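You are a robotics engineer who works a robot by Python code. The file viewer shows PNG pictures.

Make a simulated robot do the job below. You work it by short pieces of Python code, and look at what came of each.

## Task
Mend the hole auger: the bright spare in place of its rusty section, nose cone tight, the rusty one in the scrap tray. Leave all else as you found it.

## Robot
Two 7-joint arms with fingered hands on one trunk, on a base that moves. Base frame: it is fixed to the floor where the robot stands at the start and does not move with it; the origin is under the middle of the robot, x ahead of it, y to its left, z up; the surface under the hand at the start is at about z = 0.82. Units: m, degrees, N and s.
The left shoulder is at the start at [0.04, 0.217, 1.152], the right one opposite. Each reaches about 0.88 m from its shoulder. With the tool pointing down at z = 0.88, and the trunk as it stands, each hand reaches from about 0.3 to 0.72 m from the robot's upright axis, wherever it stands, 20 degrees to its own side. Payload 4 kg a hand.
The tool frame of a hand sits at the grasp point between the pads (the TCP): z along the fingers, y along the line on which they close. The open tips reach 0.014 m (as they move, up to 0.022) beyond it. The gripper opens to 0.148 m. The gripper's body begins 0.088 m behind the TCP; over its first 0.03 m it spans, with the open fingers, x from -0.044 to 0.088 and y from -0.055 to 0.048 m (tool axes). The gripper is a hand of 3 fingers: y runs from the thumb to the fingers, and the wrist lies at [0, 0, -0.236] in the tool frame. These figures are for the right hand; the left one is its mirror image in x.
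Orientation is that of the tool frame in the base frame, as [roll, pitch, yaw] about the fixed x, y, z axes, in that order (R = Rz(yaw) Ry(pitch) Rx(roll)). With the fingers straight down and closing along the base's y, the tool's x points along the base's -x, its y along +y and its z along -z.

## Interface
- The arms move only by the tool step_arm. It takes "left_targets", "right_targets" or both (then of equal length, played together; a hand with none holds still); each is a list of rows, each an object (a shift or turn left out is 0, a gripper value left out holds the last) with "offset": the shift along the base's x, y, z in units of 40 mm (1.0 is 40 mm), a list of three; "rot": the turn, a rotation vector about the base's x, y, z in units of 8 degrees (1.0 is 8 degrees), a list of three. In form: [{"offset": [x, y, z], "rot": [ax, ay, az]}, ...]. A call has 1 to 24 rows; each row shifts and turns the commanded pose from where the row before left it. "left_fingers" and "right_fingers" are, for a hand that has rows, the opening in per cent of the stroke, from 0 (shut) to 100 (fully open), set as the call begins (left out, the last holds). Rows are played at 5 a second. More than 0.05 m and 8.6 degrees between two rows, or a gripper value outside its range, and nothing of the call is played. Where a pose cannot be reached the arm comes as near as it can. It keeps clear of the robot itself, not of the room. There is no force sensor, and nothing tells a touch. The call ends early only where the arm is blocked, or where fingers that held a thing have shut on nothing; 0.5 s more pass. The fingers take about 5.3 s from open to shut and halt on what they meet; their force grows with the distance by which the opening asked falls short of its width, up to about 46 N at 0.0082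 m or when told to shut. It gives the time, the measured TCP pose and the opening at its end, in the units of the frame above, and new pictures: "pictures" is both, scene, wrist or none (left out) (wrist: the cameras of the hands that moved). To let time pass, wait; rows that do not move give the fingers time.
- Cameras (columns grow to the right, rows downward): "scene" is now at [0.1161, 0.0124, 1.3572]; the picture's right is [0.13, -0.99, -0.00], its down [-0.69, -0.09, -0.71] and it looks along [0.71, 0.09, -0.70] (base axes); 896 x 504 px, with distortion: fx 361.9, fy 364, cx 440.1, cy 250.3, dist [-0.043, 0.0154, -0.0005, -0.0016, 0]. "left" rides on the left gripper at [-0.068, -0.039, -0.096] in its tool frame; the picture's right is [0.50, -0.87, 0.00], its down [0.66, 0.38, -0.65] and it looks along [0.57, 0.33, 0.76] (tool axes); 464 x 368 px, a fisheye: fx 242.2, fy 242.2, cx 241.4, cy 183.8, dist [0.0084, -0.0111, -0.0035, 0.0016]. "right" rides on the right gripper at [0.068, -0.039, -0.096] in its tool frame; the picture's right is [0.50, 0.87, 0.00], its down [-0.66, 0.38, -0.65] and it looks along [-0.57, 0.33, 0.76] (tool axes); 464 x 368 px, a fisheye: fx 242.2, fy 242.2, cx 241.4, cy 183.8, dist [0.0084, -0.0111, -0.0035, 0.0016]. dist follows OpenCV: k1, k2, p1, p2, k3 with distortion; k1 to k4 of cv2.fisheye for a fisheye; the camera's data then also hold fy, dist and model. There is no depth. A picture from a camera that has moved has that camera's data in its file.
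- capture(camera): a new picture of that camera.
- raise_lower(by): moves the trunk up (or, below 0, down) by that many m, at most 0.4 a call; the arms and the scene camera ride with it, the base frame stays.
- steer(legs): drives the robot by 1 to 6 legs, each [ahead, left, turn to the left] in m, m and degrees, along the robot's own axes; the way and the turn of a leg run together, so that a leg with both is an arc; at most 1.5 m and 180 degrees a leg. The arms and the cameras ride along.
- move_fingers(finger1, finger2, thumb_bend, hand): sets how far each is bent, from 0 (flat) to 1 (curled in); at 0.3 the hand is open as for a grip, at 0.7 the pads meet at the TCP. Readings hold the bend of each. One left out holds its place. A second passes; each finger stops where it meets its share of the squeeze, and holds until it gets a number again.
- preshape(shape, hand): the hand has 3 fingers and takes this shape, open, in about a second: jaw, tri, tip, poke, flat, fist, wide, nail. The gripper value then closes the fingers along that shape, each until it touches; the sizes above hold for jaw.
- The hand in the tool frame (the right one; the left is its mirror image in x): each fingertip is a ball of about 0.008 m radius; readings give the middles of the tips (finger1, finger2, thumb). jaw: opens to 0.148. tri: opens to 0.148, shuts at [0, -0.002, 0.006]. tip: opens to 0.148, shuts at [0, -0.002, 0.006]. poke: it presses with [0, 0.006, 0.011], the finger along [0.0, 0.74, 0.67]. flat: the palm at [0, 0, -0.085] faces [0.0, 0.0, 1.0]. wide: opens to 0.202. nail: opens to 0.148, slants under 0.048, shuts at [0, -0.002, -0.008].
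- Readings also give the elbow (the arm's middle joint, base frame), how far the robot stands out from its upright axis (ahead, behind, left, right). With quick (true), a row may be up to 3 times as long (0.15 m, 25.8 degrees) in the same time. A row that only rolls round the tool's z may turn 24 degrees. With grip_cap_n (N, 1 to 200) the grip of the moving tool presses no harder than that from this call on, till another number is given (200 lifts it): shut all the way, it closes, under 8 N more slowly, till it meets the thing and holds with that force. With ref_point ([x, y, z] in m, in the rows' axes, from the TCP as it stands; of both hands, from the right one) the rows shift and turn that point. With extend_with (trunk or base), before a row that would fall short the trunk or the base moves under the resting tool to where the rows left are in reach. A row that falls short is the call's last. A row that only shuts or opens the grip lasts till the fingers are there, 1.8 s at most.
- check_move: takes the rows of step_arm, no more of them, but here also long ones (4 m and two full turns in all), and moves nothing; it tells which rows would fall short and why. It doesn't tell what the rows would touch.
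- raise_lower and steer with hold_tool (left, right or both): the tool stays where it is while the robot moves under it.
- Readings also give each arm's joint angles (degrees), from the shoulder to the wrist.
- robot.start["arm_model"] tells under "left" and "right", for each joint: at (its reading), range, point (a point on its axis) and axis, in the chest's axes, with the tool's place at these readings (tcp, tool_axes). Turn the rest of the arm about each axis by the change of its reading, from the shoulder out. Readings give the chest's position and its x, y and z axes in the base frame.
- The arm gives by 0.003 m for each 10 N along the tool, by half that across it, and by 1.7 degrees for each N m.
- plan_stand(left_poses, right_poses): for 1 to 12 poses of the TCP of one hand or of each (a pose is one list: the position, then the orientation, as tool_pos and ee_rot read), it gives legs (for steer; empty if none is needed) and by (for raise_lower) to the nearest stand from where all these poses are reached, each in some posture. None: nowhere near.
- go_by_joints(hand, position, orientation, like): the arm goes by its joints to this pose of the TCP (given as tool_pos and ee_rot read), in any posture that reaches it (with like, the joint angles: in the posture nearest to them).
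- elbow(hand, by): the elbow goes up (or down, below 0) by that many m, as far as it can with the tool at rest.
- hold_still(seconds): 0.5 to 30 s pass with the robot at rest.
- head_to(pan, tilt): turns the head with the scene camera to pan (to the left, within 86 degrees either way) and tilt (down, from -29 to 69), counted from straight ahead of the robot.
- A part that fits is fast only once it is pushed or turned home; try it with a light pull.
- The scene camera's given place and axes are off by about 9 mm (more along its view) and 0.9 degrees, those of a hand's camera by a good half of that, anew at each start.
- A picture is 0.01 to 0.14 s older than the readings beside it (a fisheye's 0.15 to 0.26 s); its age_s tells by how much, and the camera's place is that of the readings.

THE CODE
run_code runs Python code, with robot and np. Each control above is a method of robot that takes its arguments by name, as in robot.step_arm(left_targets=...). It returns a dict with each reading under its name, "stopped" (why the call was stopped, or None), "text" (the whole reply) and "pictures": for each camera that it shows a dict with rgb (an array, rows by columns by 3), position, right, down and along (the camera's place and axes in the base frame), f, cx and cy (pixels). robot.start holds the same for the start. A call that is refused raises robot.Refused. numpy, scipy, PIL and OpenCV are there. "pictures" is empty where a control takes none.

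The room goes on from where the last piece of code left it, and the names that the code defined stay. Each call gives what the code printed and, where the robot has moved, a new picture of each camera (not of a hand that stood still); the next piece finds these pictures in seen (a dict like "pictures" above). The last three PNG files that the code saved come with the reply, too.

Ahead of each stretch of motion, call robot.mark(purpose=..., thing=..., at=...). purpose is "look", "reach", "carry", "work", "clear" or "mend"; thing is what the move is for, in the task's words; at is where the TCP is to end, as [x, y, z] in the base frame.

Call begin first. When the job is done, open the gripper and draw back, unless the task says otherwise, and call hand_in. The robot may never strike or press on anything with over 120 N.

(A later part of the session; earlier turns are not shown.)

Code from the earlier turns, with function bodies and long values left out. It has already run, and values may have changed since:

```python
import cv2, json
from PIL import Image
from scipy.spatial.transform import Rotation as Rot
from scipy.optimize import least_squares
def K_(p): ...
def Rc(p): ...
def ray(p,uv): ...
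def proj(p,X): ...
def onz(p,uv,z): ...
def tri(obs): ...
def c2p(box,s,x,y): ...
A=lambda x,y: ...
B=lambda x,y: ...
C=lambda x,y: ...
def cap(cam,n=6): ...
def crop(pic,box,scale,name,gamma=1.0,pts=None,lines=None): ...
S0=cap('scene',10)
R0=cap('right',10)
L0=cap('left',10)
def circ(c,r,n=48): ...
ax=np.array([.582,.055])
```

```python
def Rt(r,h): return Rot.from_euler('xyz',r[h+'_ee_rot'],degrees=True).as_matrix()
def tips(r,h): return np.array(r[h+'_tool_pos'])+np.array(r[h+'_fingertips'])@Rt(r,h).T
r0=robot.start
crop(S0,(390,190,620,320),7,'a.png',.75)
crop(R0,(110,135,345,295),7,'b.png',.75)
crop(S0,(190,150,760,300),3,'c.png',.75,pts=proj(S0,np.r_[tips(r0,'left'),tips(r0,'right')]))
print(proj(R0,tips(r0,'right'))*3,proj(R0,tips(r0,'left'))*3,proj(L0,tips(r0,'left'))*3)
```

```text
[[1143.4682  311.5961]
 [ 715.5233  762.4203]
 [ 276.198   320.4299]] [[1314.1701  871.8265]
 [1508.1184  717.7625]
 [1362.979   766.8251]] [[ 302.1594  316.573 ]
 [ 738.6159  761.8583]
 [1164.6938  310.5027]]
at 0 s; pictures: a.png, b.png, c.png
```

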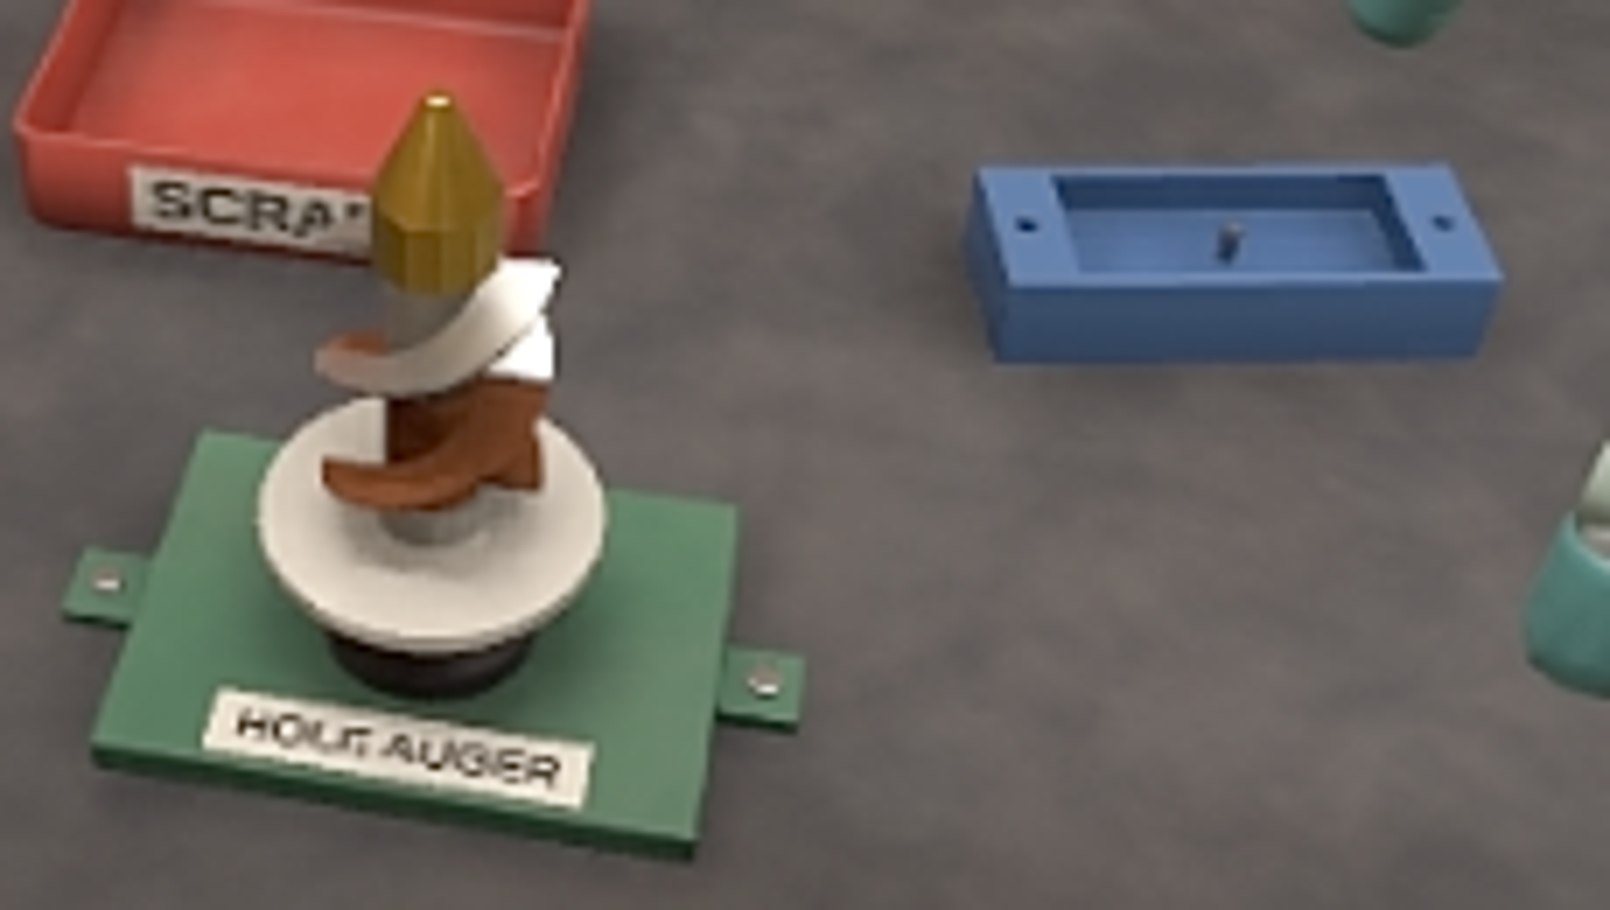

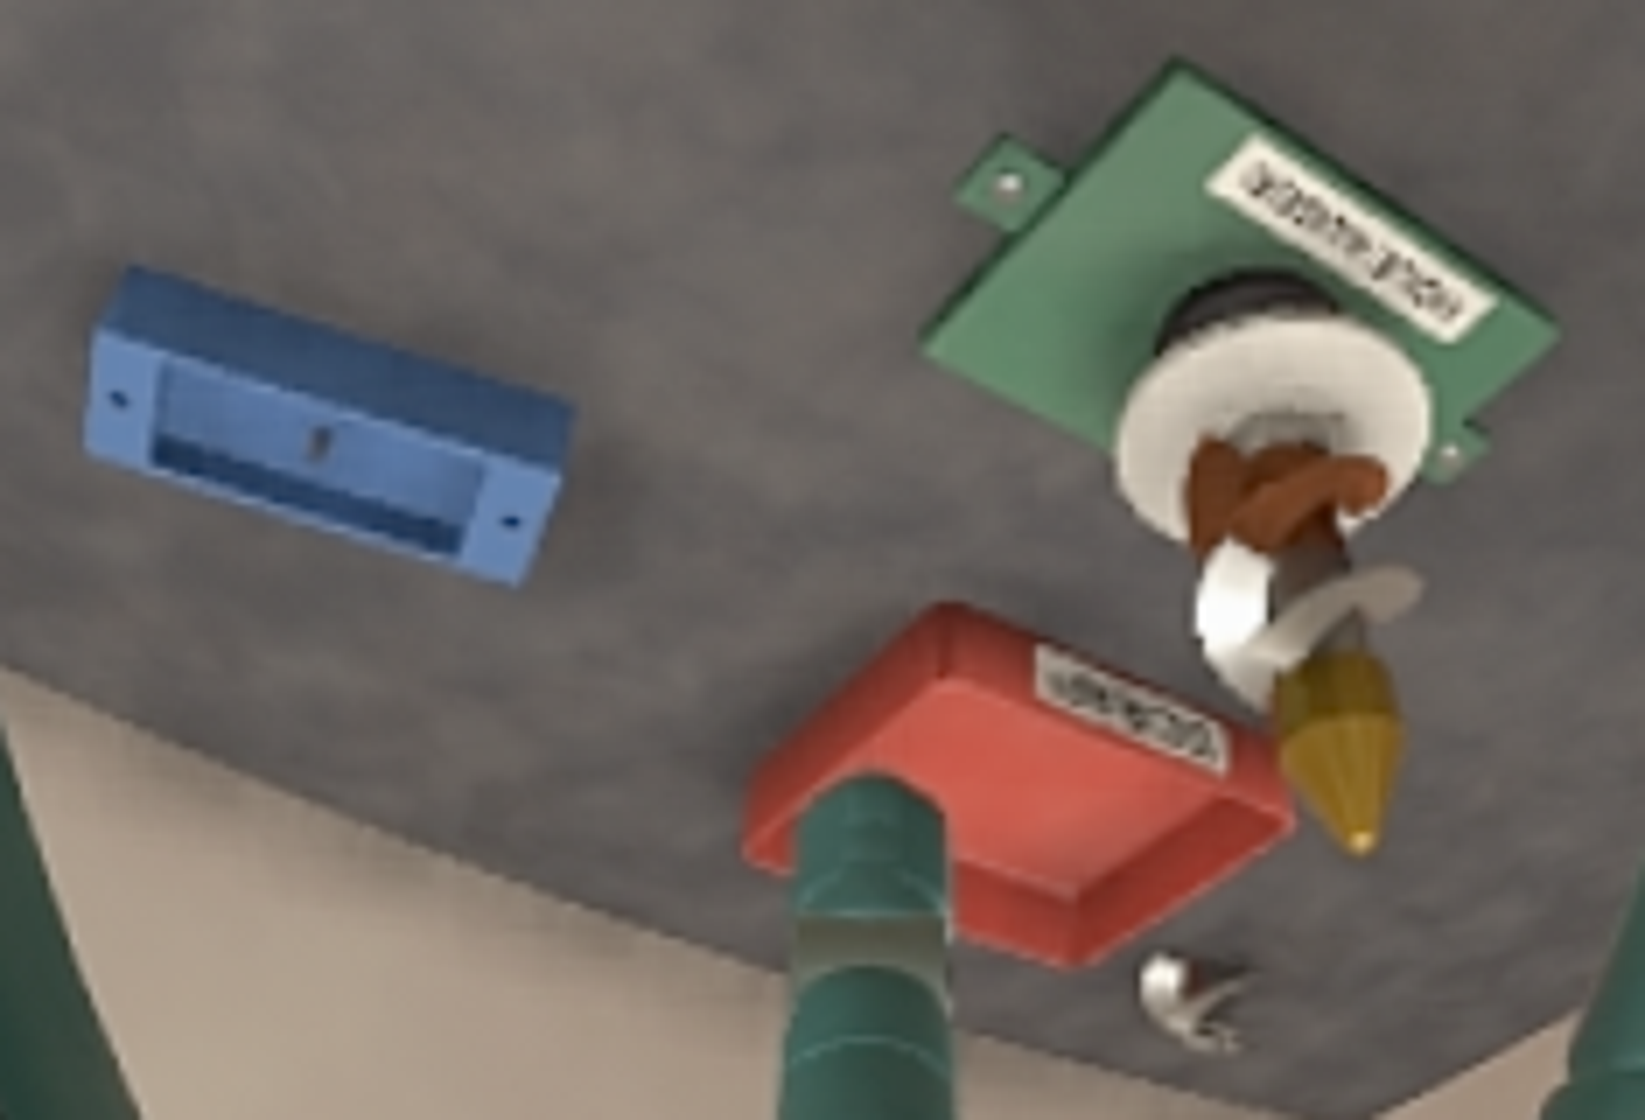

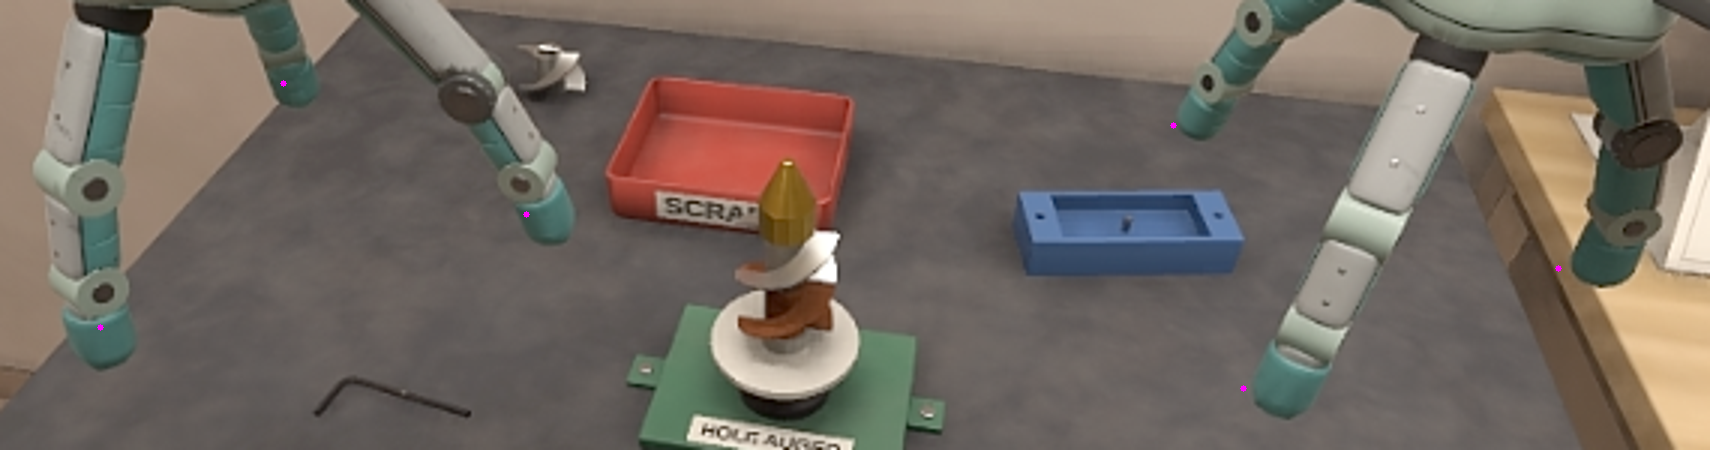

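```python
OBS=[]  # (cam, pic, name or xyz, uv, sigma)
def add(cam,pic,box,s,d,sig=.5):
    for k,(x,y) in d.items(): OBS.append((cam,pic,k,np.array(c2p(box,s,x,y)),sig))
def addfix(cam,pic,box,s,X,xy,sig=1.5): OBS.append((cam,pic,np.array(X),np.array(c2p(box,s,*xy)),sig))
add('scene',S0,(390,190),7,dict(tip=(437,101),sL=(106,578),sR=(764,680),gFL=(90,743),gFR=(696,838),gBR=(739,507),gBL=(202,431),lBL=(220,687),lFL=(202,747),lFR=(584,809),lBR=(594,745),hL=(1026,224),hR=(1442,222),bBL=(977,168),bBR=(1449,165),bFR=(1503,278),bFL=(1009,284),tTL=(130,166)))
add('right',R0,(110,135),7,dict(tip=(1361,842),sL=(1450,457),sR=(1009,185),gFL=(1558,336),gFR=(1177,69),gBR=(923,350),lBL=(1451,343),lFL=(1497,298),lFR=(1254,133),lBR=(1206,187),hL=(511,521),hR=(119,399),bBL=(519,587),bBR=(85,451),bFR=(96,326),bFL=(561,473),tTL=(1226,775),tTR=(1036,696)))
for X,xy in zip(np.r_[tips(r0,'left'),tips(r0,'right')],[None]*6):
    uv=proj(S0,X); cands=[(103,342),(296,87),(550,221),(1200,118),(1285,390),(1603,263)]
    xy=min(cands,key=lambda c:np.linalg.norm(np.array(c2p((190,150),3,*c))-uv)); addfix('scene',S0,(190,150),3,X,xy,1.2)
add('scene',S0,(190,150),3,dict(kE=(469,413),kS=(316,414)),.8)
add('left',L0,(0,0),3,dict(kE=(497,20),kS=(373,145)),.8)
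add('scene',S0,(0,0),2,dict(TFL=(326,637)),.8); add('right',R0,(0,0),3,dict(TFL=(1301,635)),.8)
for X,xy in zip(tips(r0,'right'),[(1108,337),(703,765),(297,338)]): addfix('right',R0,(0,0),3,X,xy,6)
for X,xy in zip(tips(r0,'left'),[(287,340),(722,780),(1150,328)]): addfix('left',L0,(0,0),3,X,xy,6)
addfix('right',R0,(0,0),3,tips(r0,'left')[0],(1295,875),1);addfix('right',R0,(0,0),3,tips(r0,'left')[2],(1342,769),1)
CAL={c:np.zeros(6) for c in('scene','left','right')}; LM={}
def cor(p,cam,cal=None):
    c=(cal or CAL)[cam]; R=Rc(p); q=dict(p); q['position']=p['position']+R@c[:3]
    R2=R@Rot.from_rotvec(c[3:]).as_matrix(); q['right'],q['down'],q['along']=R2.T; return q
SAMEZ=[['gFL','gFR','gBR','gBL','lBL','lFL','lFR','lBR'],['sL','sR'],['hL','hR','bBL','bBR','bFR','bFL'],['kE','kS'],['tTL','tTR']]
PV={}
def BA(verbose=True):
    names=sorted({o[2] for o in OBS if isinstance(o[2],str)})
    for n in names:
        if n not in LM:
            ob=[(cor(o[1],o[0]),o[3]) for o in OBS if isinstance(o[2],str) and o[2]==n]
            LM[n]=tri(ob)[0] if len(ob)>1 else onz(*ob[0],.83)
    cams=list(CAL); groups={}
    for o in OBS: groups.setdefault(id(o[1]),[]).append(o)
    G=list(groups.values())
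    x0=np.r_[np.concatenate([CAL[c] for c in cams]),np.concatenate([LM[n] for n in names]),np.zeros(6*len(G))]
    nl=18+3*len(names)
    def f(x,det=False):
        cal={c:x[6*i:6*i+6] for i,c in enumerate(cams)}; lm={n:x[18+3*i:21+3*i] for i,n in enumerate(names)}
        res=[];D=[]
        for j,g in enumerate(G):
            e=x[nl+6*j:nl+6*j+6]
            q=cor(g[0][1],g[0][0],{g[0][0]:cal[g[0][0]]+e})
            X=np.array([lm[o[2]] if isinstance(o[2],str) else o[2] for o in g])
            d=proj(q,X).reshape(-1,2)-np.array([o[3] for o in g])
            res.append((d/np.array([o[4] for o in g])[:,None]).ravel()); D.append((g,d,q,e))
            res.append(e/np.r_[[.0003]*3,[np.radians(.1)]*3])
        for c in cams:
            s=np.r_[.006,.006,.009,[np.radians(.7)]*3]*(1 if c=='scene' else .55); res.append(cal[c]/s)
        for gp in SAMEZ:
            z=np.array([lm[n][2] for n in gp if n in lm])
            if len(z): res.append((z-z.mean())/.0005)
        res.append([(lm['TFL'][2]-lm['kE'][2]+.002)/.002,(lm['TFL'][2]-.82)/.01,(lm['sL'][2]-lm['TFL'][2]-.006)/.003])
        for n in names: res.append((lm[n]-LM[n])/.3)
        return (cal,lm,D) if det else np.concatenate(res)
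    s=least_squares(f,x0,x_scale=.01,loss='soft_l1',f_scale=2)
    cal,lm,D=f(s.x,True); CAL.update(cal); LM.update(lm)
    sd=np.sqrt(np.diag(np.linalg.inv(s.jac.T@s.jac)))
    for g,d,q,e in D: PV[id(g[0][1])]=q
    if verbose:
        for i,c in enumerate(cams): print(c,cal[c][:3]*1000,np.degrees(cal[c][3:]),'sd',np.round(sd[6*i:6*i+3]*1000,1),np.round(np.degrees(sd[6*i+3:6*i+6]),2))
        for i,n in enumerate(names): print(n,lm[n],np.round(sd[18+3*i:21+3*i]*1000,1))
        for g,d,q,e in D: print(g[0][0],'rms',np.round(np.sqrt((d**2).mean()),2),[(o[2] if isinstance(o[2],str) else 'fix',np.round(x,1).tolist()) for o,x in zip(g,d) if np.abs(x).max()>2*o[4]])
BA()
print('spare',tri([(cor(S0,'scene'),B(428,265)),(cor(R0,'right'),c2p((110,135),7,1200,1030))]))
AM=robot.start['arm_model']
def fk(h,q):
    m=AM[h]; R=np.eye(3);t=np.zeros(3);pts=[]
    for a,p,d in zip(m['axis'],m['point'],np.radians(np.array(q)-m['at'])):
        a=np.array(a)/np.linalg.norm(a);p=np.array(p);pts.append(R@p+t);Ri=Rot.from_rotvec(a*d).as_matrix();t=t+R@(p-Ri@p);R=R@Ri
    return R@np.array(m['tcp'])+t,R@np.array(m['tool_axes']).T,pts
def down(yaw): return Rot.from_euler('xyz',[180,0,yaw],degrees=True).as_matrix()
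def ik(h,pos,R,stand,q0,zc=1.151):
    Rz=Rot.from_euler('z',stand[2],degrees=True).as_matrix();p=Rz.T@(np.array(pos)-[stand[0],stand[1],zc]);R=Rz.T@R
    rg=np.array(AM[h]['range']); rg[6]=[-999,999]
    def f(q):
        a,b,_=fk(h,q); return np.r_[(a-p)*1000,np.degrees(Rot.from_matrix(b@R.T).as_rotvec())*3,(q-q0)[:6]*.01]
    s=least_squares(f,np.array(q0,float),bounds=(rg[:,0],rg[:,1])); return np.round(s.x),np.round(np.linalg.norm(s.fun[:6]),1)
for st in [(.14,.16,-40),(.14,.2,-50),(.14,.15,-30)]:
    print(st)
    for h,p in [('left',(.94,.3,.85)),('left',(.582,.05,.91)),('left',(.582,.05,1.04)),('right',(.582,.05,.97)),('right',(.582,.05,1.06)),('right',(.5,-.13,.84))]:
        print(' ',h,p,*ik(h,p,down(180),st,np.array(AM[h]['at'])))
```

```text
scene [-6.8365 -0.8146  9.4366] [ 0.162  -0.2185  0.6656] sd [2.4 2.  1.2] [0.29 0.28 0.16]
left [ 2.6465 -2.4603 -1.3042] [0.2162 0.0796 0.0824] sd [2.  1.9 2.7] [0.34 0.35 0.33]
right [ 1.1612 -1.1148 -7.3904] [ 0.1733  0.6899 -0.1848] sd [1.8 1.5 1.6] [0.27 0.27 0.19]
TFL [0.4316 0.5732 0.8188] [2.7 5.2 3.6]
bBL [ 0.7719 -0.0907  0.8488] [5.7 1.9 4.7]
bBR [ 0.7903 -0.2402  0.8488] [6.1 2.8 4.7]
bFL [ 0.7161 -0.0979  0.8488] [5.  1.7 4.7]
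bFR [ 0.7352 -0.2469  0.8488] [5.4 2.7 4.7]
gBL [0.6442 0.1376 0.8307] [3.2 2.  2.7]
gBR [ 0.6315 -0.0199  0.8306] [2.9 1.5 2.7]
gFL [0.5274 0.147  0.8306] [2.2 1.7 2.7]
gFR [ 0.5144 -0.0115  0.8306] [2.1 1.2 2.7]
hL [ 0.7446 -0.1042  0.8488] [5.4 1.8 4.7]
hR [ 0.7609 -0.2334  0.8488] [5.7 2.6 4.7]
kE [0.5408 0.2618 0.8209] [2.9 2.4 3.8]
kS [0.5284 0.3589 0.8209] [2.9 3.3 3.9]
lBL [0.5485 0.1168 0.8308] [2.3 1.6 2.7]
lBR [0.541  0.0166 0.8307] [2.3 1.3 2.7]
lFL [0.5279 0.1179 0.8307] [2.2 1.6 2.7]
lFR [0.5199 0.0177 0.8307] [2.1 1.3 2.7]
sL [0.5882 0.1556 0.8257] [2.7 1.9 3.1]
sR [ 0.5718 -0.0279  0.8257] [2.6 1.4 3.1]
tTL [0.7418 0.1766 0.8487] [4.6 2.7 4.2]
tTR [0.7351 0.0865 0.8487] [4.9 3.1 4.2]
tip [0.5801 0.0635 1.0051] [2.2 1.2 2. ]
scene rms 0.51 []
right rms 0.61 []
left rms 1.11 []
spare (array([0.9272, 0.3084, 0.846 ]), [array([-0. ,  0.6]), array([-0.1,  0.4])])
(0.14, 0.16, -40)
  left (0.94, 0.3, 0.85) [  82.   52.  -89.   29. -118.  100. -104.] 0.0
  left (0.582, 0.05, 0.91) [  89.   46.  -91.  121. -125.  108.  -10.] 0.0
  left (0.582, 0.05, 1.04) [ 105.   45.  -86.  117. -116.  122.  -19.] 0.0
  right (0.582, 0.05, 0.97) [  98.  -18.  -91.   70. -116.  109.  103.] 0.0
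  right (0.582, 0.05, 1.06) [ 109.  -19.  -87.   64. -111.  117.   95.] 0.0
  right (0.5, -0.13, 0.84) [  84.   11.  -97.   93. -126.  100.  102.] 0.0
(0.14, 0.2, -50)
  left (0.94, 0.3, 0.85) [  81.   69.  -92.   47. -115.   97.  -92.] 0.0
  left (0.582, 0.05, 0.91) [  90.   54.  -92.  124. -125.  108.   -4.] 0.0
  left (0.582, 0.05, 1.04) [ 106.   52.  -86.  119. -116.  123.  -14.] 0.0
  right (0.582, 0.05, 0.97) [  98.  -23.  -90.   65. -116.  107.   93.] 7.4
  right (0.582, 0.05, 1.06) [ 111.  -23.  -90.   60. -104.  109.   88.] 10.0
  right (0.5, -0.13, 0.84) [  84.    2.  -96.   80. -125.   99.   88.] 0.0
(0.14, 0.15, -30)
  left (0.94, 0.3, 0.85) [  83.   33.  -91.   11. -116.   97. -111.] 11.4
  left (0.582, 0.05, 0.91) [  89.   35.  -90.  114. -126.  109.  -16.] 0.0
  left (0.582, 0.05, 1.04) [ 104.   34.  -85.  110. -116.  121.  -24.] 0.0
  right (0.582, 0.05, 0.97) [  98.   -7.  -91.   80. -117.  109.  112.] 0.0
  right (0.582, 0.05, 1.06) [ 108.   -8.  -87.   75. -112.  116.  105.] 0.0
  right (0.5, -0.13, 0.84) [  84.   23.  -97.  103. -128.   99.  111.] 0.0
at 0 s; pictures: none, as the robot has not moved
```

```python
print('cart',[onz(L0,(u/3,v/3),0) for u,v in [(450,570),(290,590),(560,770)]], 'leg',onz(cor(S0,'scene'),(312,455),0))
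th=np.radians(-38);V=np.array([[np.sin(th),-(1-np.cos(th))],[1-np.cos(th),np.sin(th)]])/th
al=np.linalg.solve(V,[.145,.21]);print(al)
robot.mark(purpose='reach',thing='hole auger',at=[.39,-.17,1.109])
r=robot.steer(legs=[[float(al[0]),float(al[1]),-38]])
r=robot.head_to(pan=24,tilt=48)
print(r['text'])
```

```text
cart [array([-0.1692,  1.2853,  0.    ]), array([0.0123, 1.7553, 0.    ]), array([-0.9775,  1.6011,  0.    ])] leg [0.4503 0.5203 0.    ]
[0.07   0.2503]
t: 3.9
left_tool_pos: [0.5928, 0.1394, 1.116]
left_ee_rot: [-179.9, 0.0, 142.4]
left_width: 0.1479
left_shape: jaw
left_bend: [0.3, 0.3, 0.3]
left_fingertips: [[-0.0705, 0.0416, 0.0058], [0.0711, 0.0393, 0.0057], [-0.0011, -0.0818, 0.006]]
left_joint angles: [115.1, 46.1, -83.7, 114.0, -111.4, 131.4, -65.5]
left_elbow: [0.6494, 0.401, 1.2683]
right_tool_pos: [0.3909, -0.1664, 1.1096]
right_ee_rot: [-180.0, -0.2, 142.2]
right_width: 0.1481
right_shape: jaw
right_bend: [0.3, 0.3, 0.3]
right_fingertips: [[0.0709, 0.0403, 0.0057], [-0.0714, 0.0409, 0.0063], [-0.0005, -0.0827, 0.0053]]
right_joint angles: [114.7, 35.8, -86.7, 107.8, -108.9, 124.8, 121.2]
right_elbow: [0.1539, -0.3052, 1.2864]
trunk travel left (down, up): [-0.323, 0.183]
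robot x, y, heading: [0.1438, 0.2173, -37.5]
stands out: [0.509, 0.276, 0.526, 0.469]
chest position: [0.1493, 0.212, 1.1516]
chest axes: [[0.791, -0.6118, -0.0043], [0.6118, 0.791, -0.0003], [0.0036, -0.0024, 1.0]]
head pan, tilt: [24.0, 48.1]
at 4 s; pictures: scene, right, left
```

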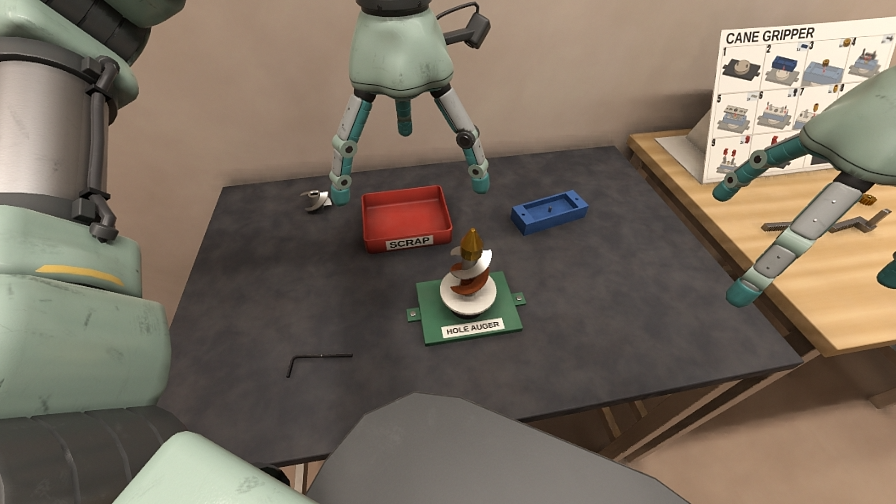

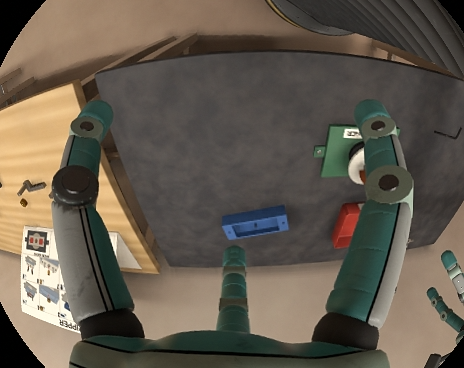

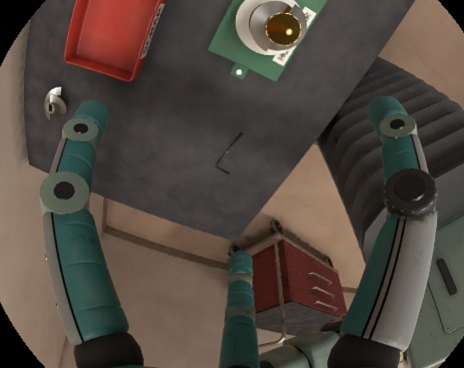

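```python
r1=r
S1=cap('scene',10);R1=cap('right',8);L1=cap('left',10)
crop(S1,(380,180,600,350),7,'a.png',.75)
crop(L1,(130,0,340,185),7,'b.png',.75)
crop(R1,(210,115,464,250),7,'c.png',.75)
```

```text
at 4 s; pictures: a.png, b.png, c.png
```

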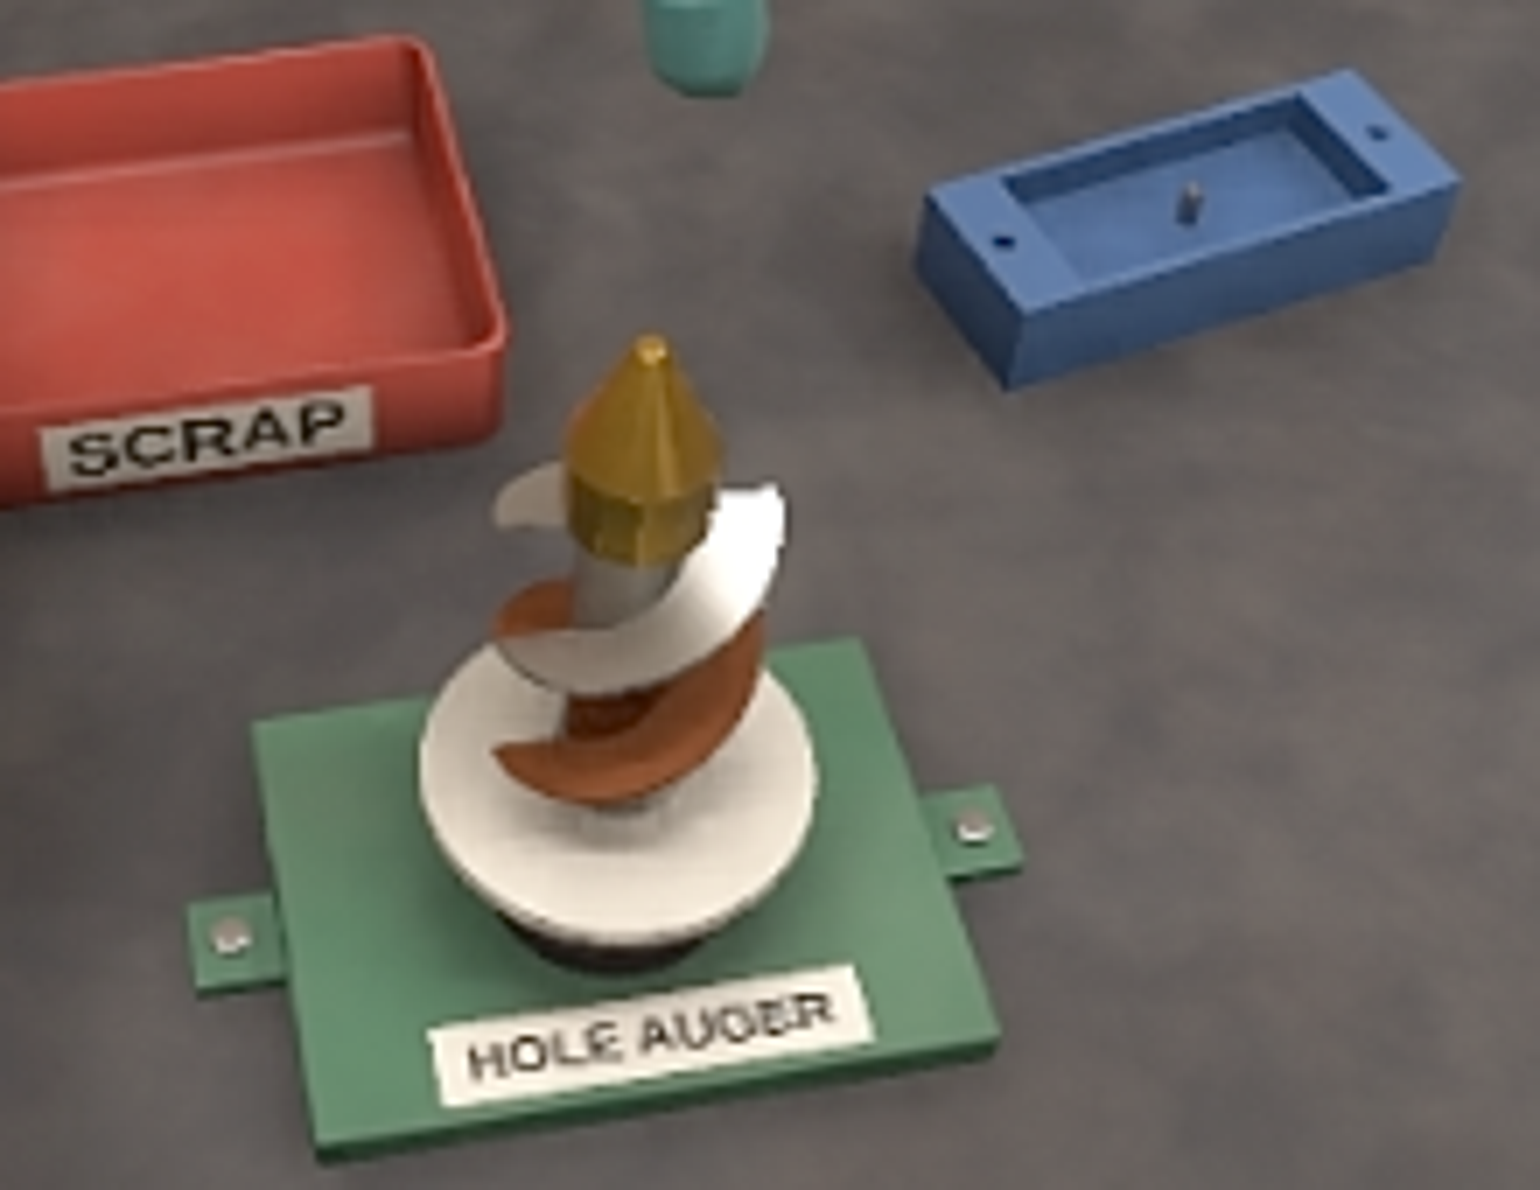

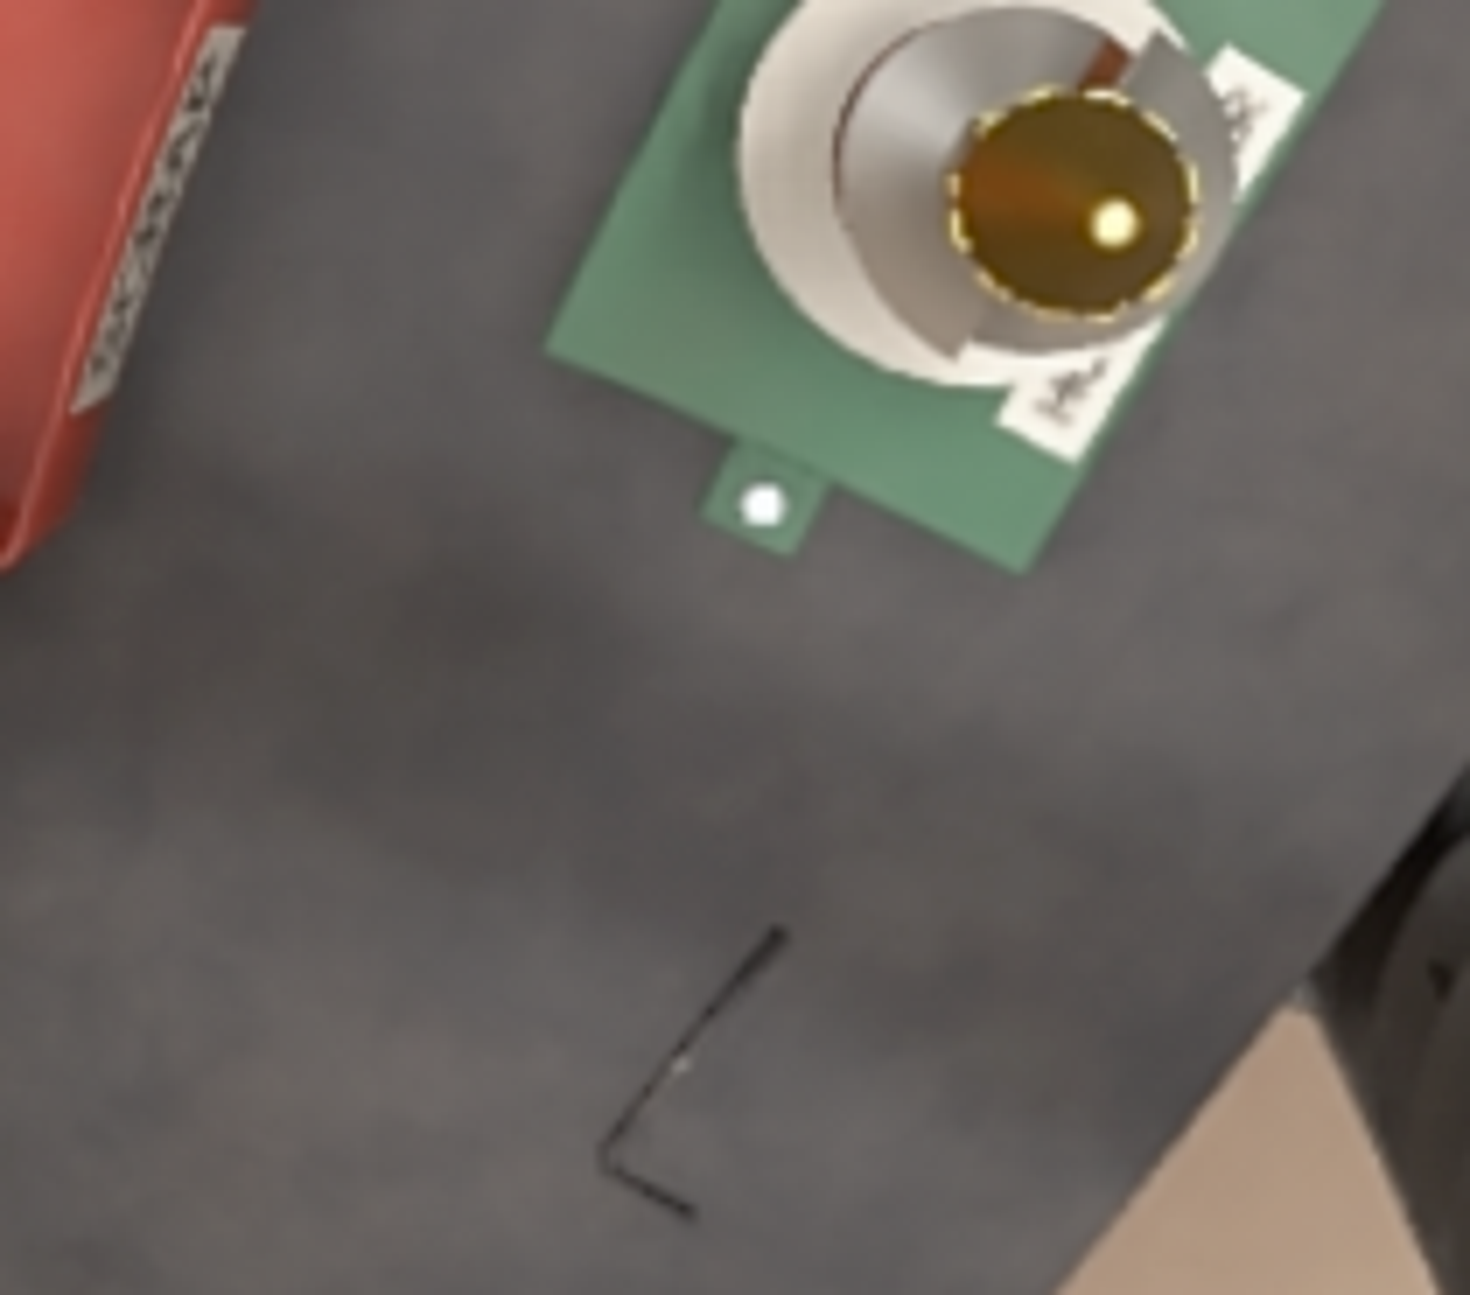

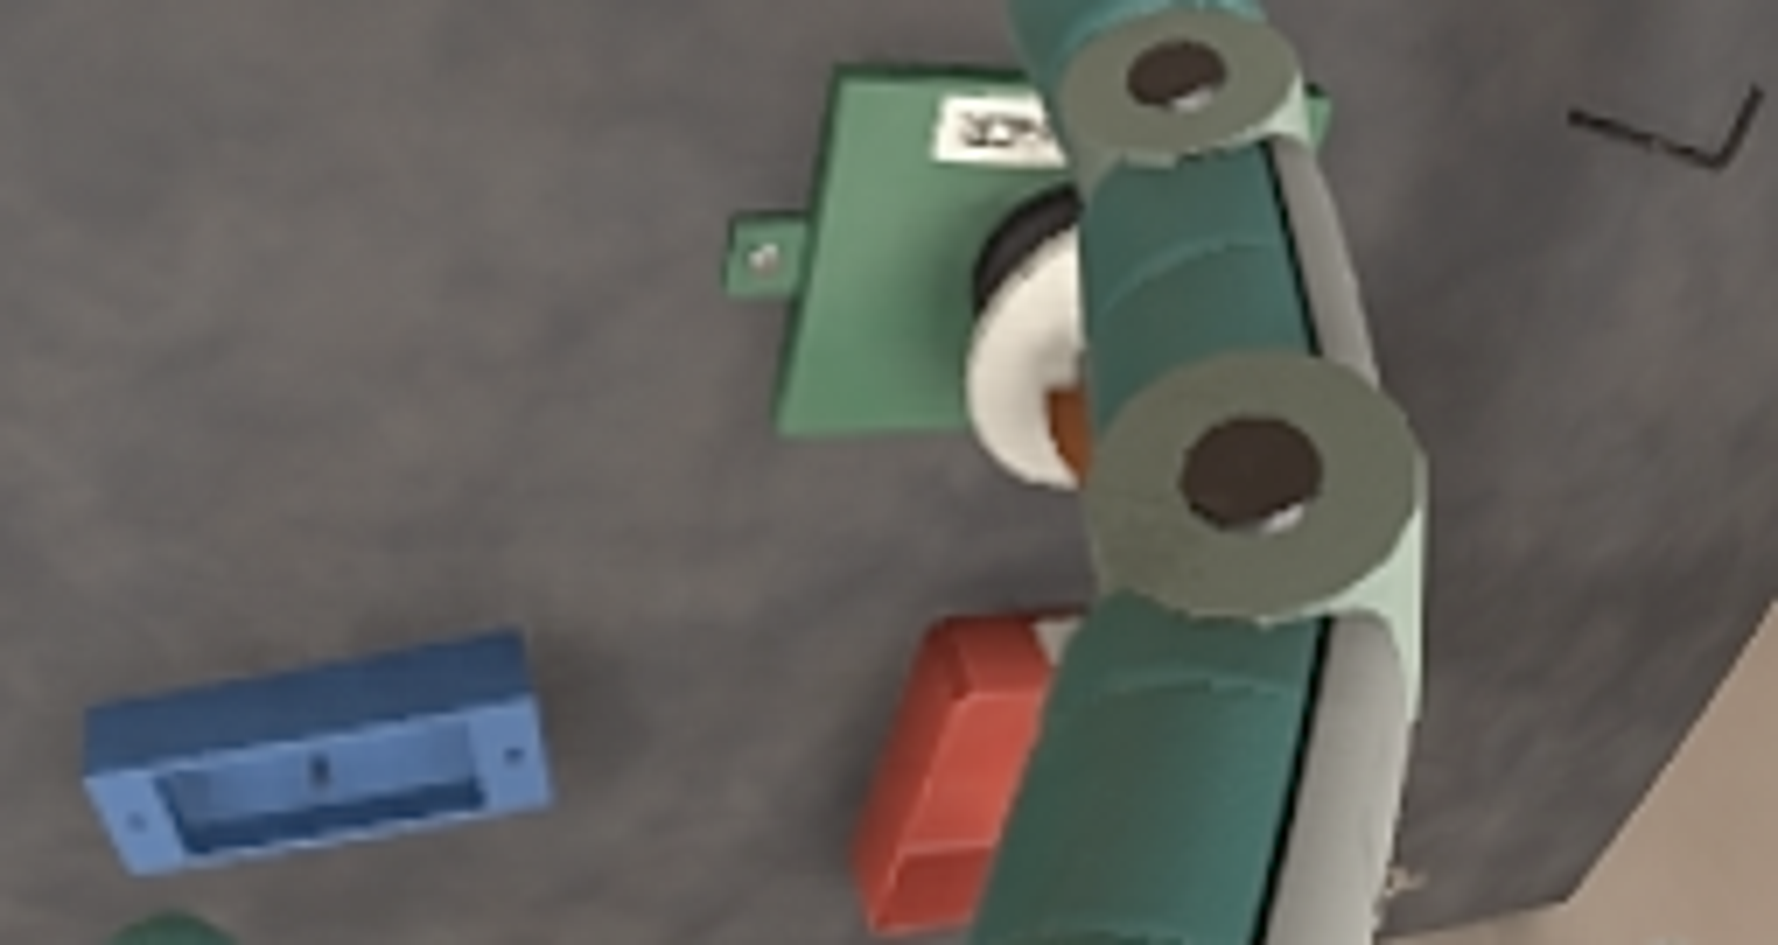

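```python
crop(S1,(295,180,345,220),18,'a.png',.75)
crop(L1,(35,80,80,125),18,'b.png',.75)
crop(S1,(210,110,820,390),3,'c.png',.75,pts=proj(cor(S1,'scene'),np.r_[tips(r1,'left'),tips(r1,'right')]))
```

```text
at 4 s; pictures: a.png, b.png, c.png
```

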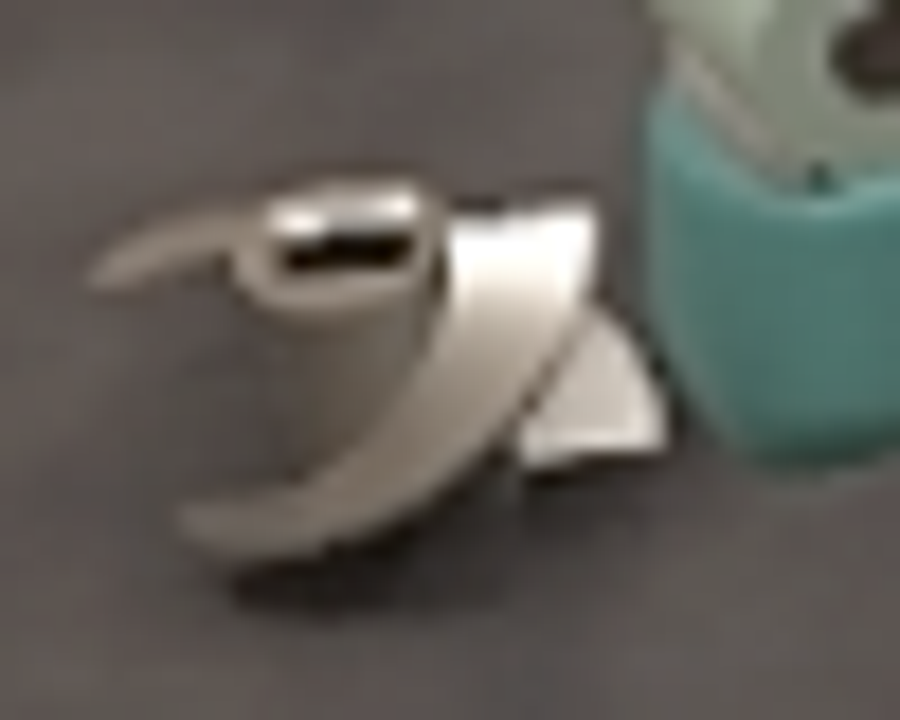

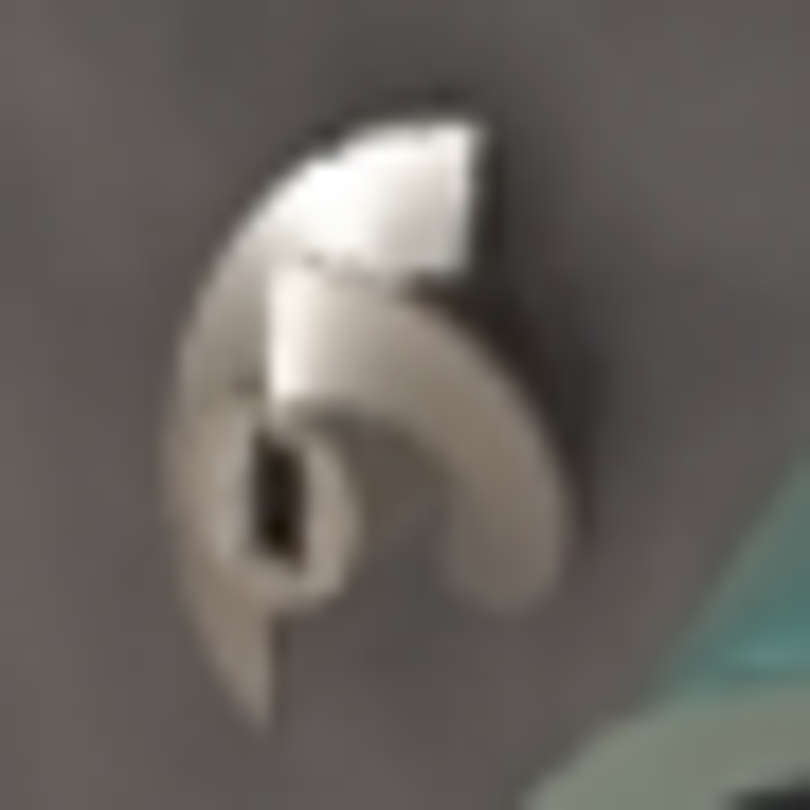

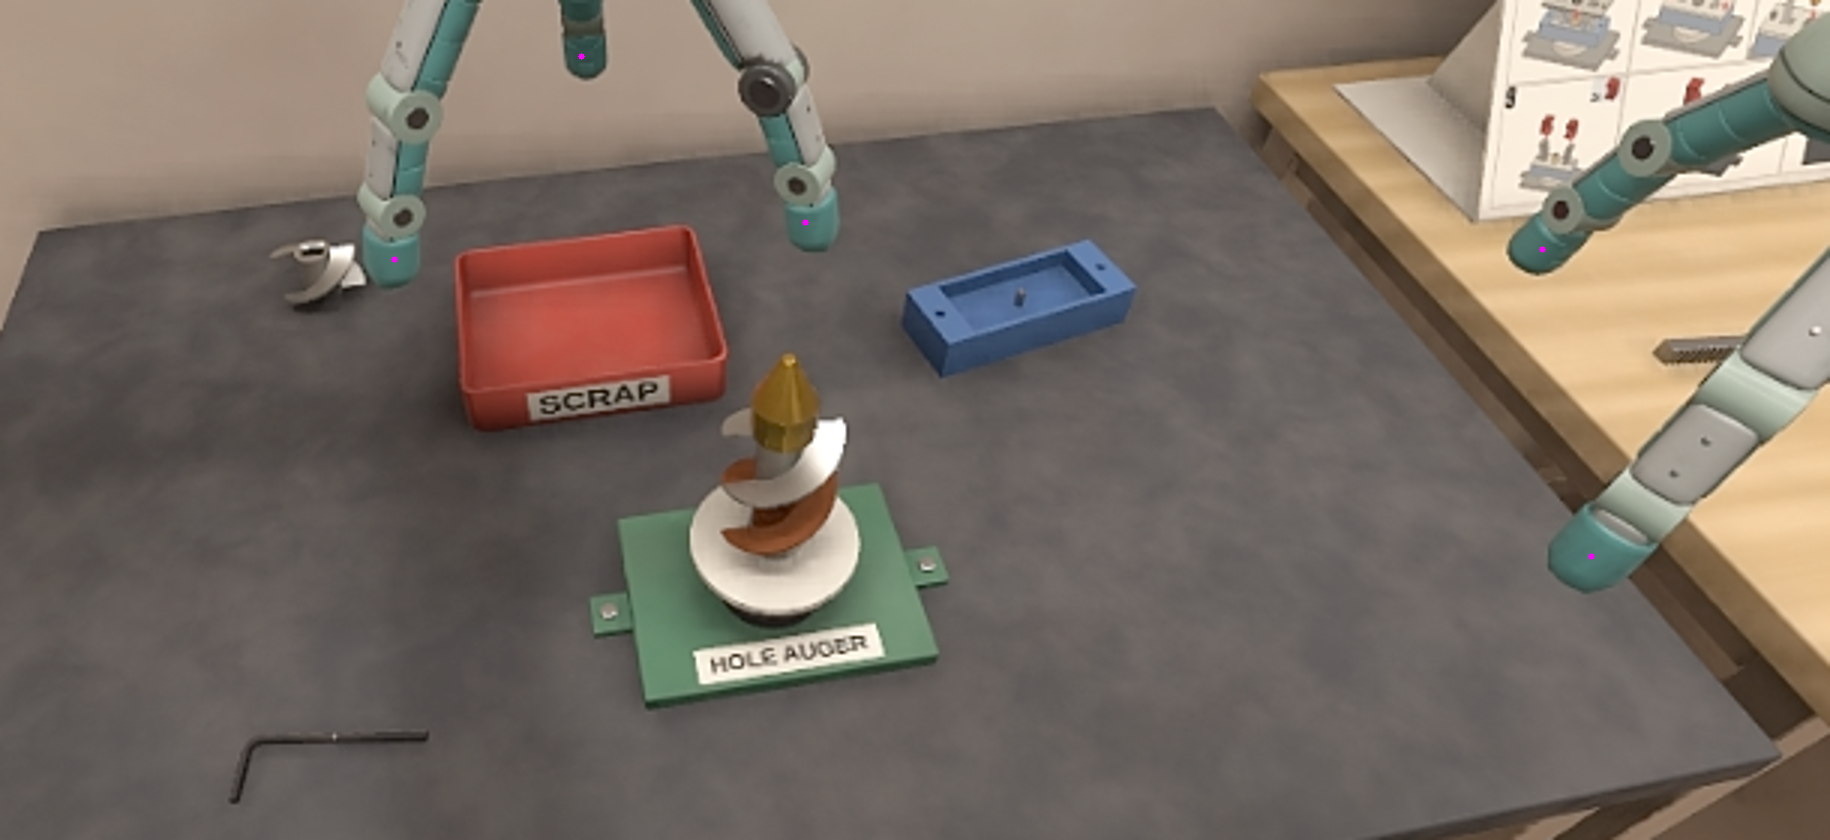

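```python
add('scene',S1,(380,180),7,dict(tip=(651,347),sL=(230,934),sR=(973,825),gFL=(314,1147),gFR=(1000,1036),gBR=(860,636),gBL=(250,723),lBL=(427,1028),lFL=(444,1108),lFR=(875,1039),lBR=(854,964),hL=(1003,242),hR=(1378,133),bBL=(928,189),bBR=(1349,67),bFR=(1463,179),bFL=(1024,315),tTL=(40,430),tTR=(371,387)))
add('left',L1,(130,0),7,dict(tip=(1113,222),sL=(763,504),gFL=(1022,576),gBL=(543,350),lBL=(995,421),lFL=(1075,464),lFR=(1306,95),lBR=(1228,44),tTL=(70,415),tTR=(212,25),kE=(782,931),kS=(695,1215)))
add('right',R1,(210,115),7,dict(sR=(764,259),gFR=(840,79),gBR=(778,437),gFL=(1331,100),lFR=(944,96),lBR=(933,160),hL=(514,755),hR=(137,821),bBL=(553,804),bBR=(135,878),bFR=(84,775),bFL=(534,697)))
add('right',R1,(210,115),7,dict(kE=(1570,116),kS=(1759,88)),.8)
add('scene',S1,(210,110),3,dict(kE=(428,735),kS=(234,801),TBL=(39,231),TBR=(1214,107),TFR=(1781,754)),.8)
add('right',R0,(0,0),3,dict(TBL=(908,888)),.8)
add('scene',S0,(0,0),2,dict(TFR=(1547,870)),.8)
for X,xy in zip(np.r_[tips(r1,'left'),tips(r1,'right')[:2]],[None]*6):
    uv=proj(cor(S1,'scene'),X); cands=[(391,260),(585,57),(812,225),(1538,248),(1592,555)]
    xy=min(cands,key=lambda c:np.linalg.norm(np.array(c2p((210,110),3,*c))-uv)); addfix('scene',S1,(210,110),3,X,xy,1.2)
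BA()
s1,l1,s0,q0=[PV[id(p)] for p in (S1,L1,S0,R0)]
print('spare top',tri([(s1,c2p((295,180),18,342,238)),(l1,c2p((35,80),18,272,500))]))
print('spare fl top R',tri([(s1,c2p((295,180),18,597,205)),(l1,c2p((35,80),18,272,265))]))
print('spare fl top L',tri([(s1,c2p((295,180),18,88,283)),(l1,c2p((35,80),18,264,735))]))
print('spare fl bot R',tri([(s1,c2p((295,180),18,668,445)),(l1,c2p((35,80),18,482,125))]))
print('up fl top R',tri([(s1,c2p((380,180),7,778,483)),(l1,c2p((130,0),7,1160,32)),(s0,c2p((390,190),7,560,268))]))
print('up fl top L',tri([(s1,c2p((380,180),7,495,522)),(l1,c2p((130,0),7,955,360))]))
```

```text
scene [-8.5745 -0.6494  9.129 ] [ 0.1857 -0.033   0.6647] sd [1.7 1.2 0.9] [0.19 0.21 0.12]
left [ 3.3236 -4.8307 -1.1685] [-0.0548 -0.187   0.3555] sd [1.6 1.4 1.2] [0.21 0.24 0.22]
right [ 2.2059 -0.9964 -8.6685] [ 0.2409  0.7664 -0.1331] sd [1.5 1.2 1.2] [0.19 0.21 0.14]
TBL [1.0513 0.5263 0.8139] [9.6 6.2 6.8]
TBR [ 0.9458 -0.4516  0.8312] [192.9 178.8 144.3]
TFL [0.4314 0.5708 0.82  ] [2.3 3.8 2.5]
TFR [ 0.35   -0.4163  0.8203] [2.1 3.7 4.3]
bBL [ 0.7691 -0.0917  0.8511] [2.6 1.3 2.5]
bBR [ 0.7885 -0.2403  0.8511] [2.8 1.8 2.6]
bFL [ 0.7133 -0.0986  0.851 ] [2.2 1.2 2.5]
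bFR [ 0.7324 -0.2473  0.8511] [2.5 1.7 2.6]
gBL [0.6444 0.1372 0.8314] [1.5 1.1 1.8]
gBR [ 0.6309 -0.0208  0.8316] [1.5 1.  1.8]
gFL [0.5264 0.1469 0.8313] [1.1 1.  1.8]
gFR [ 0.5134 -0.0117  0.8313] [1.1 0.8 1.8]
hL [ 0.742  -0.1049  0.851 ] [2.4 1.3 2.5]
hR [ 0.7582 -0.2337  0.851 ] [2.6 1.7 2.6]
kE [0.5399 0.2601 0.8219] [1.4 1.4 2.1]
kS [0.5282 0.3572 0.8218] [1.5 1.9 2.2]
lBL [0.5478 0.116  0.8318] [1.2 1.  1.8]
lBR [0.5393 0.0157 0.832 ] [1.1 0.8 1.8]
lFL [0.5273 0.1174 0.8317] [1.1 0.9 1.8]
lFR [0.5192 0.0173 0.8317] [1.1 0.8 1.7]
sL [0.5869 0.1547 0.8272] [1.3 1.1 1.9]
sR [ 0.5708 -0.0286  0.8271] [1.3 0.9 2. ]
tTL [0.7391 0.1752 0.8511] [2.  1.4 2.3]
tTR [0.732  0.085  0.8511] [1.9 1.2 2.3]
tip [0.5791 0.0631 1.0064] [1.  0.7 1.2]
scene rms 0.52 [('fix', [2.6, -0.5])]
right rms 0.67 []
left rms 1.74 []
scene rms 0.45 []
left rms 0.17 []
right rms 0.25 []
spare top (array([0.9118, 0.3025, 0.8574]), [array([-0., -0.]), array([ 0., -0.])])
spare fl top R (array([0.9091, 0.273 , 0.8589]), [array([-0.3, -0.3]), array([ 0.3, -0.3])])
spare fl top L (array([0.9157, 0.3333, 0.8551]), [array([-0.3, -0.4]), array([ 0.3, -0.3])])
spare fl bot R (array([0.9082, 0.2727, 0.8216]), [array([-0., -0.]), array([ 0., -0.])])
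up fl top R (array([0.5764, 0.0339, 0.9625]), [array([0.1, 0.6]), array([ 0.1, -0.7]), array([-0.4, -0.5])])
up fl top L (array([0.582 , 0.0918, 0.9625]), [array([0.2, 0. ]), array([-0.2,  0.2])])
at 4 s; pictures: none, as the robot has not moved
```

```python
AX=np.array([.5790,.0630]); AZ=85.1
H=.040;RH=.013;RF=.030
def section(c,az,R=np.eye(3),H_=None,b=(.0075,.0075)):
    H_=H_ or H; L=[circ((0,0,0),RH),circ((0,0,H_),RH)]
    for a0 in (az,az+180):
        t=np.linspace(0,1,25);a=np.radians(a0+180*t);z=.0015+(H_-.002)*t
        o=np.c_[RF*np.cos(a),RF*np.sin(a),z];i=np.c_[RH*np.cos(a),RH*np.sin(a),z]
        L.append(np.r_[o,i[::-1],o[:1]])
    Rz=Rot.from_euler('z',az,degrees=True).as_matrix()
    L.append(np.array([[b[0],b[1],H_],[-b[0],b[1],H_],[-b[0],-b[1],H_],[b[0],-b[1],H_],[b[0],b[1],H_]])@Rz.T)
    return [l@R.T+np.array(c) for l in L]
M=section((*AX,.883),AZ)+section((*AX,.923),AZ)+[circ((*AX,.963),.016),circ((*AX,.98),.016),circ((*AX,1.0064),.003),circ((*AX,.868),.046)]
crop(S1,(435,222,505,325),11,'a.png',.75,lines=[proj(s1,l) for l in M])
crop(S0,(415,195,490,295),11,'b.png',.75,lines=[proj(s0,l) for l in M])
crop(R0,(260,165,325,265),11,'c.png',.75,lines=[proj(q0,l) for l in M])
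```

```text
at 4 s; pictures: a.png, b.png, c.png
```

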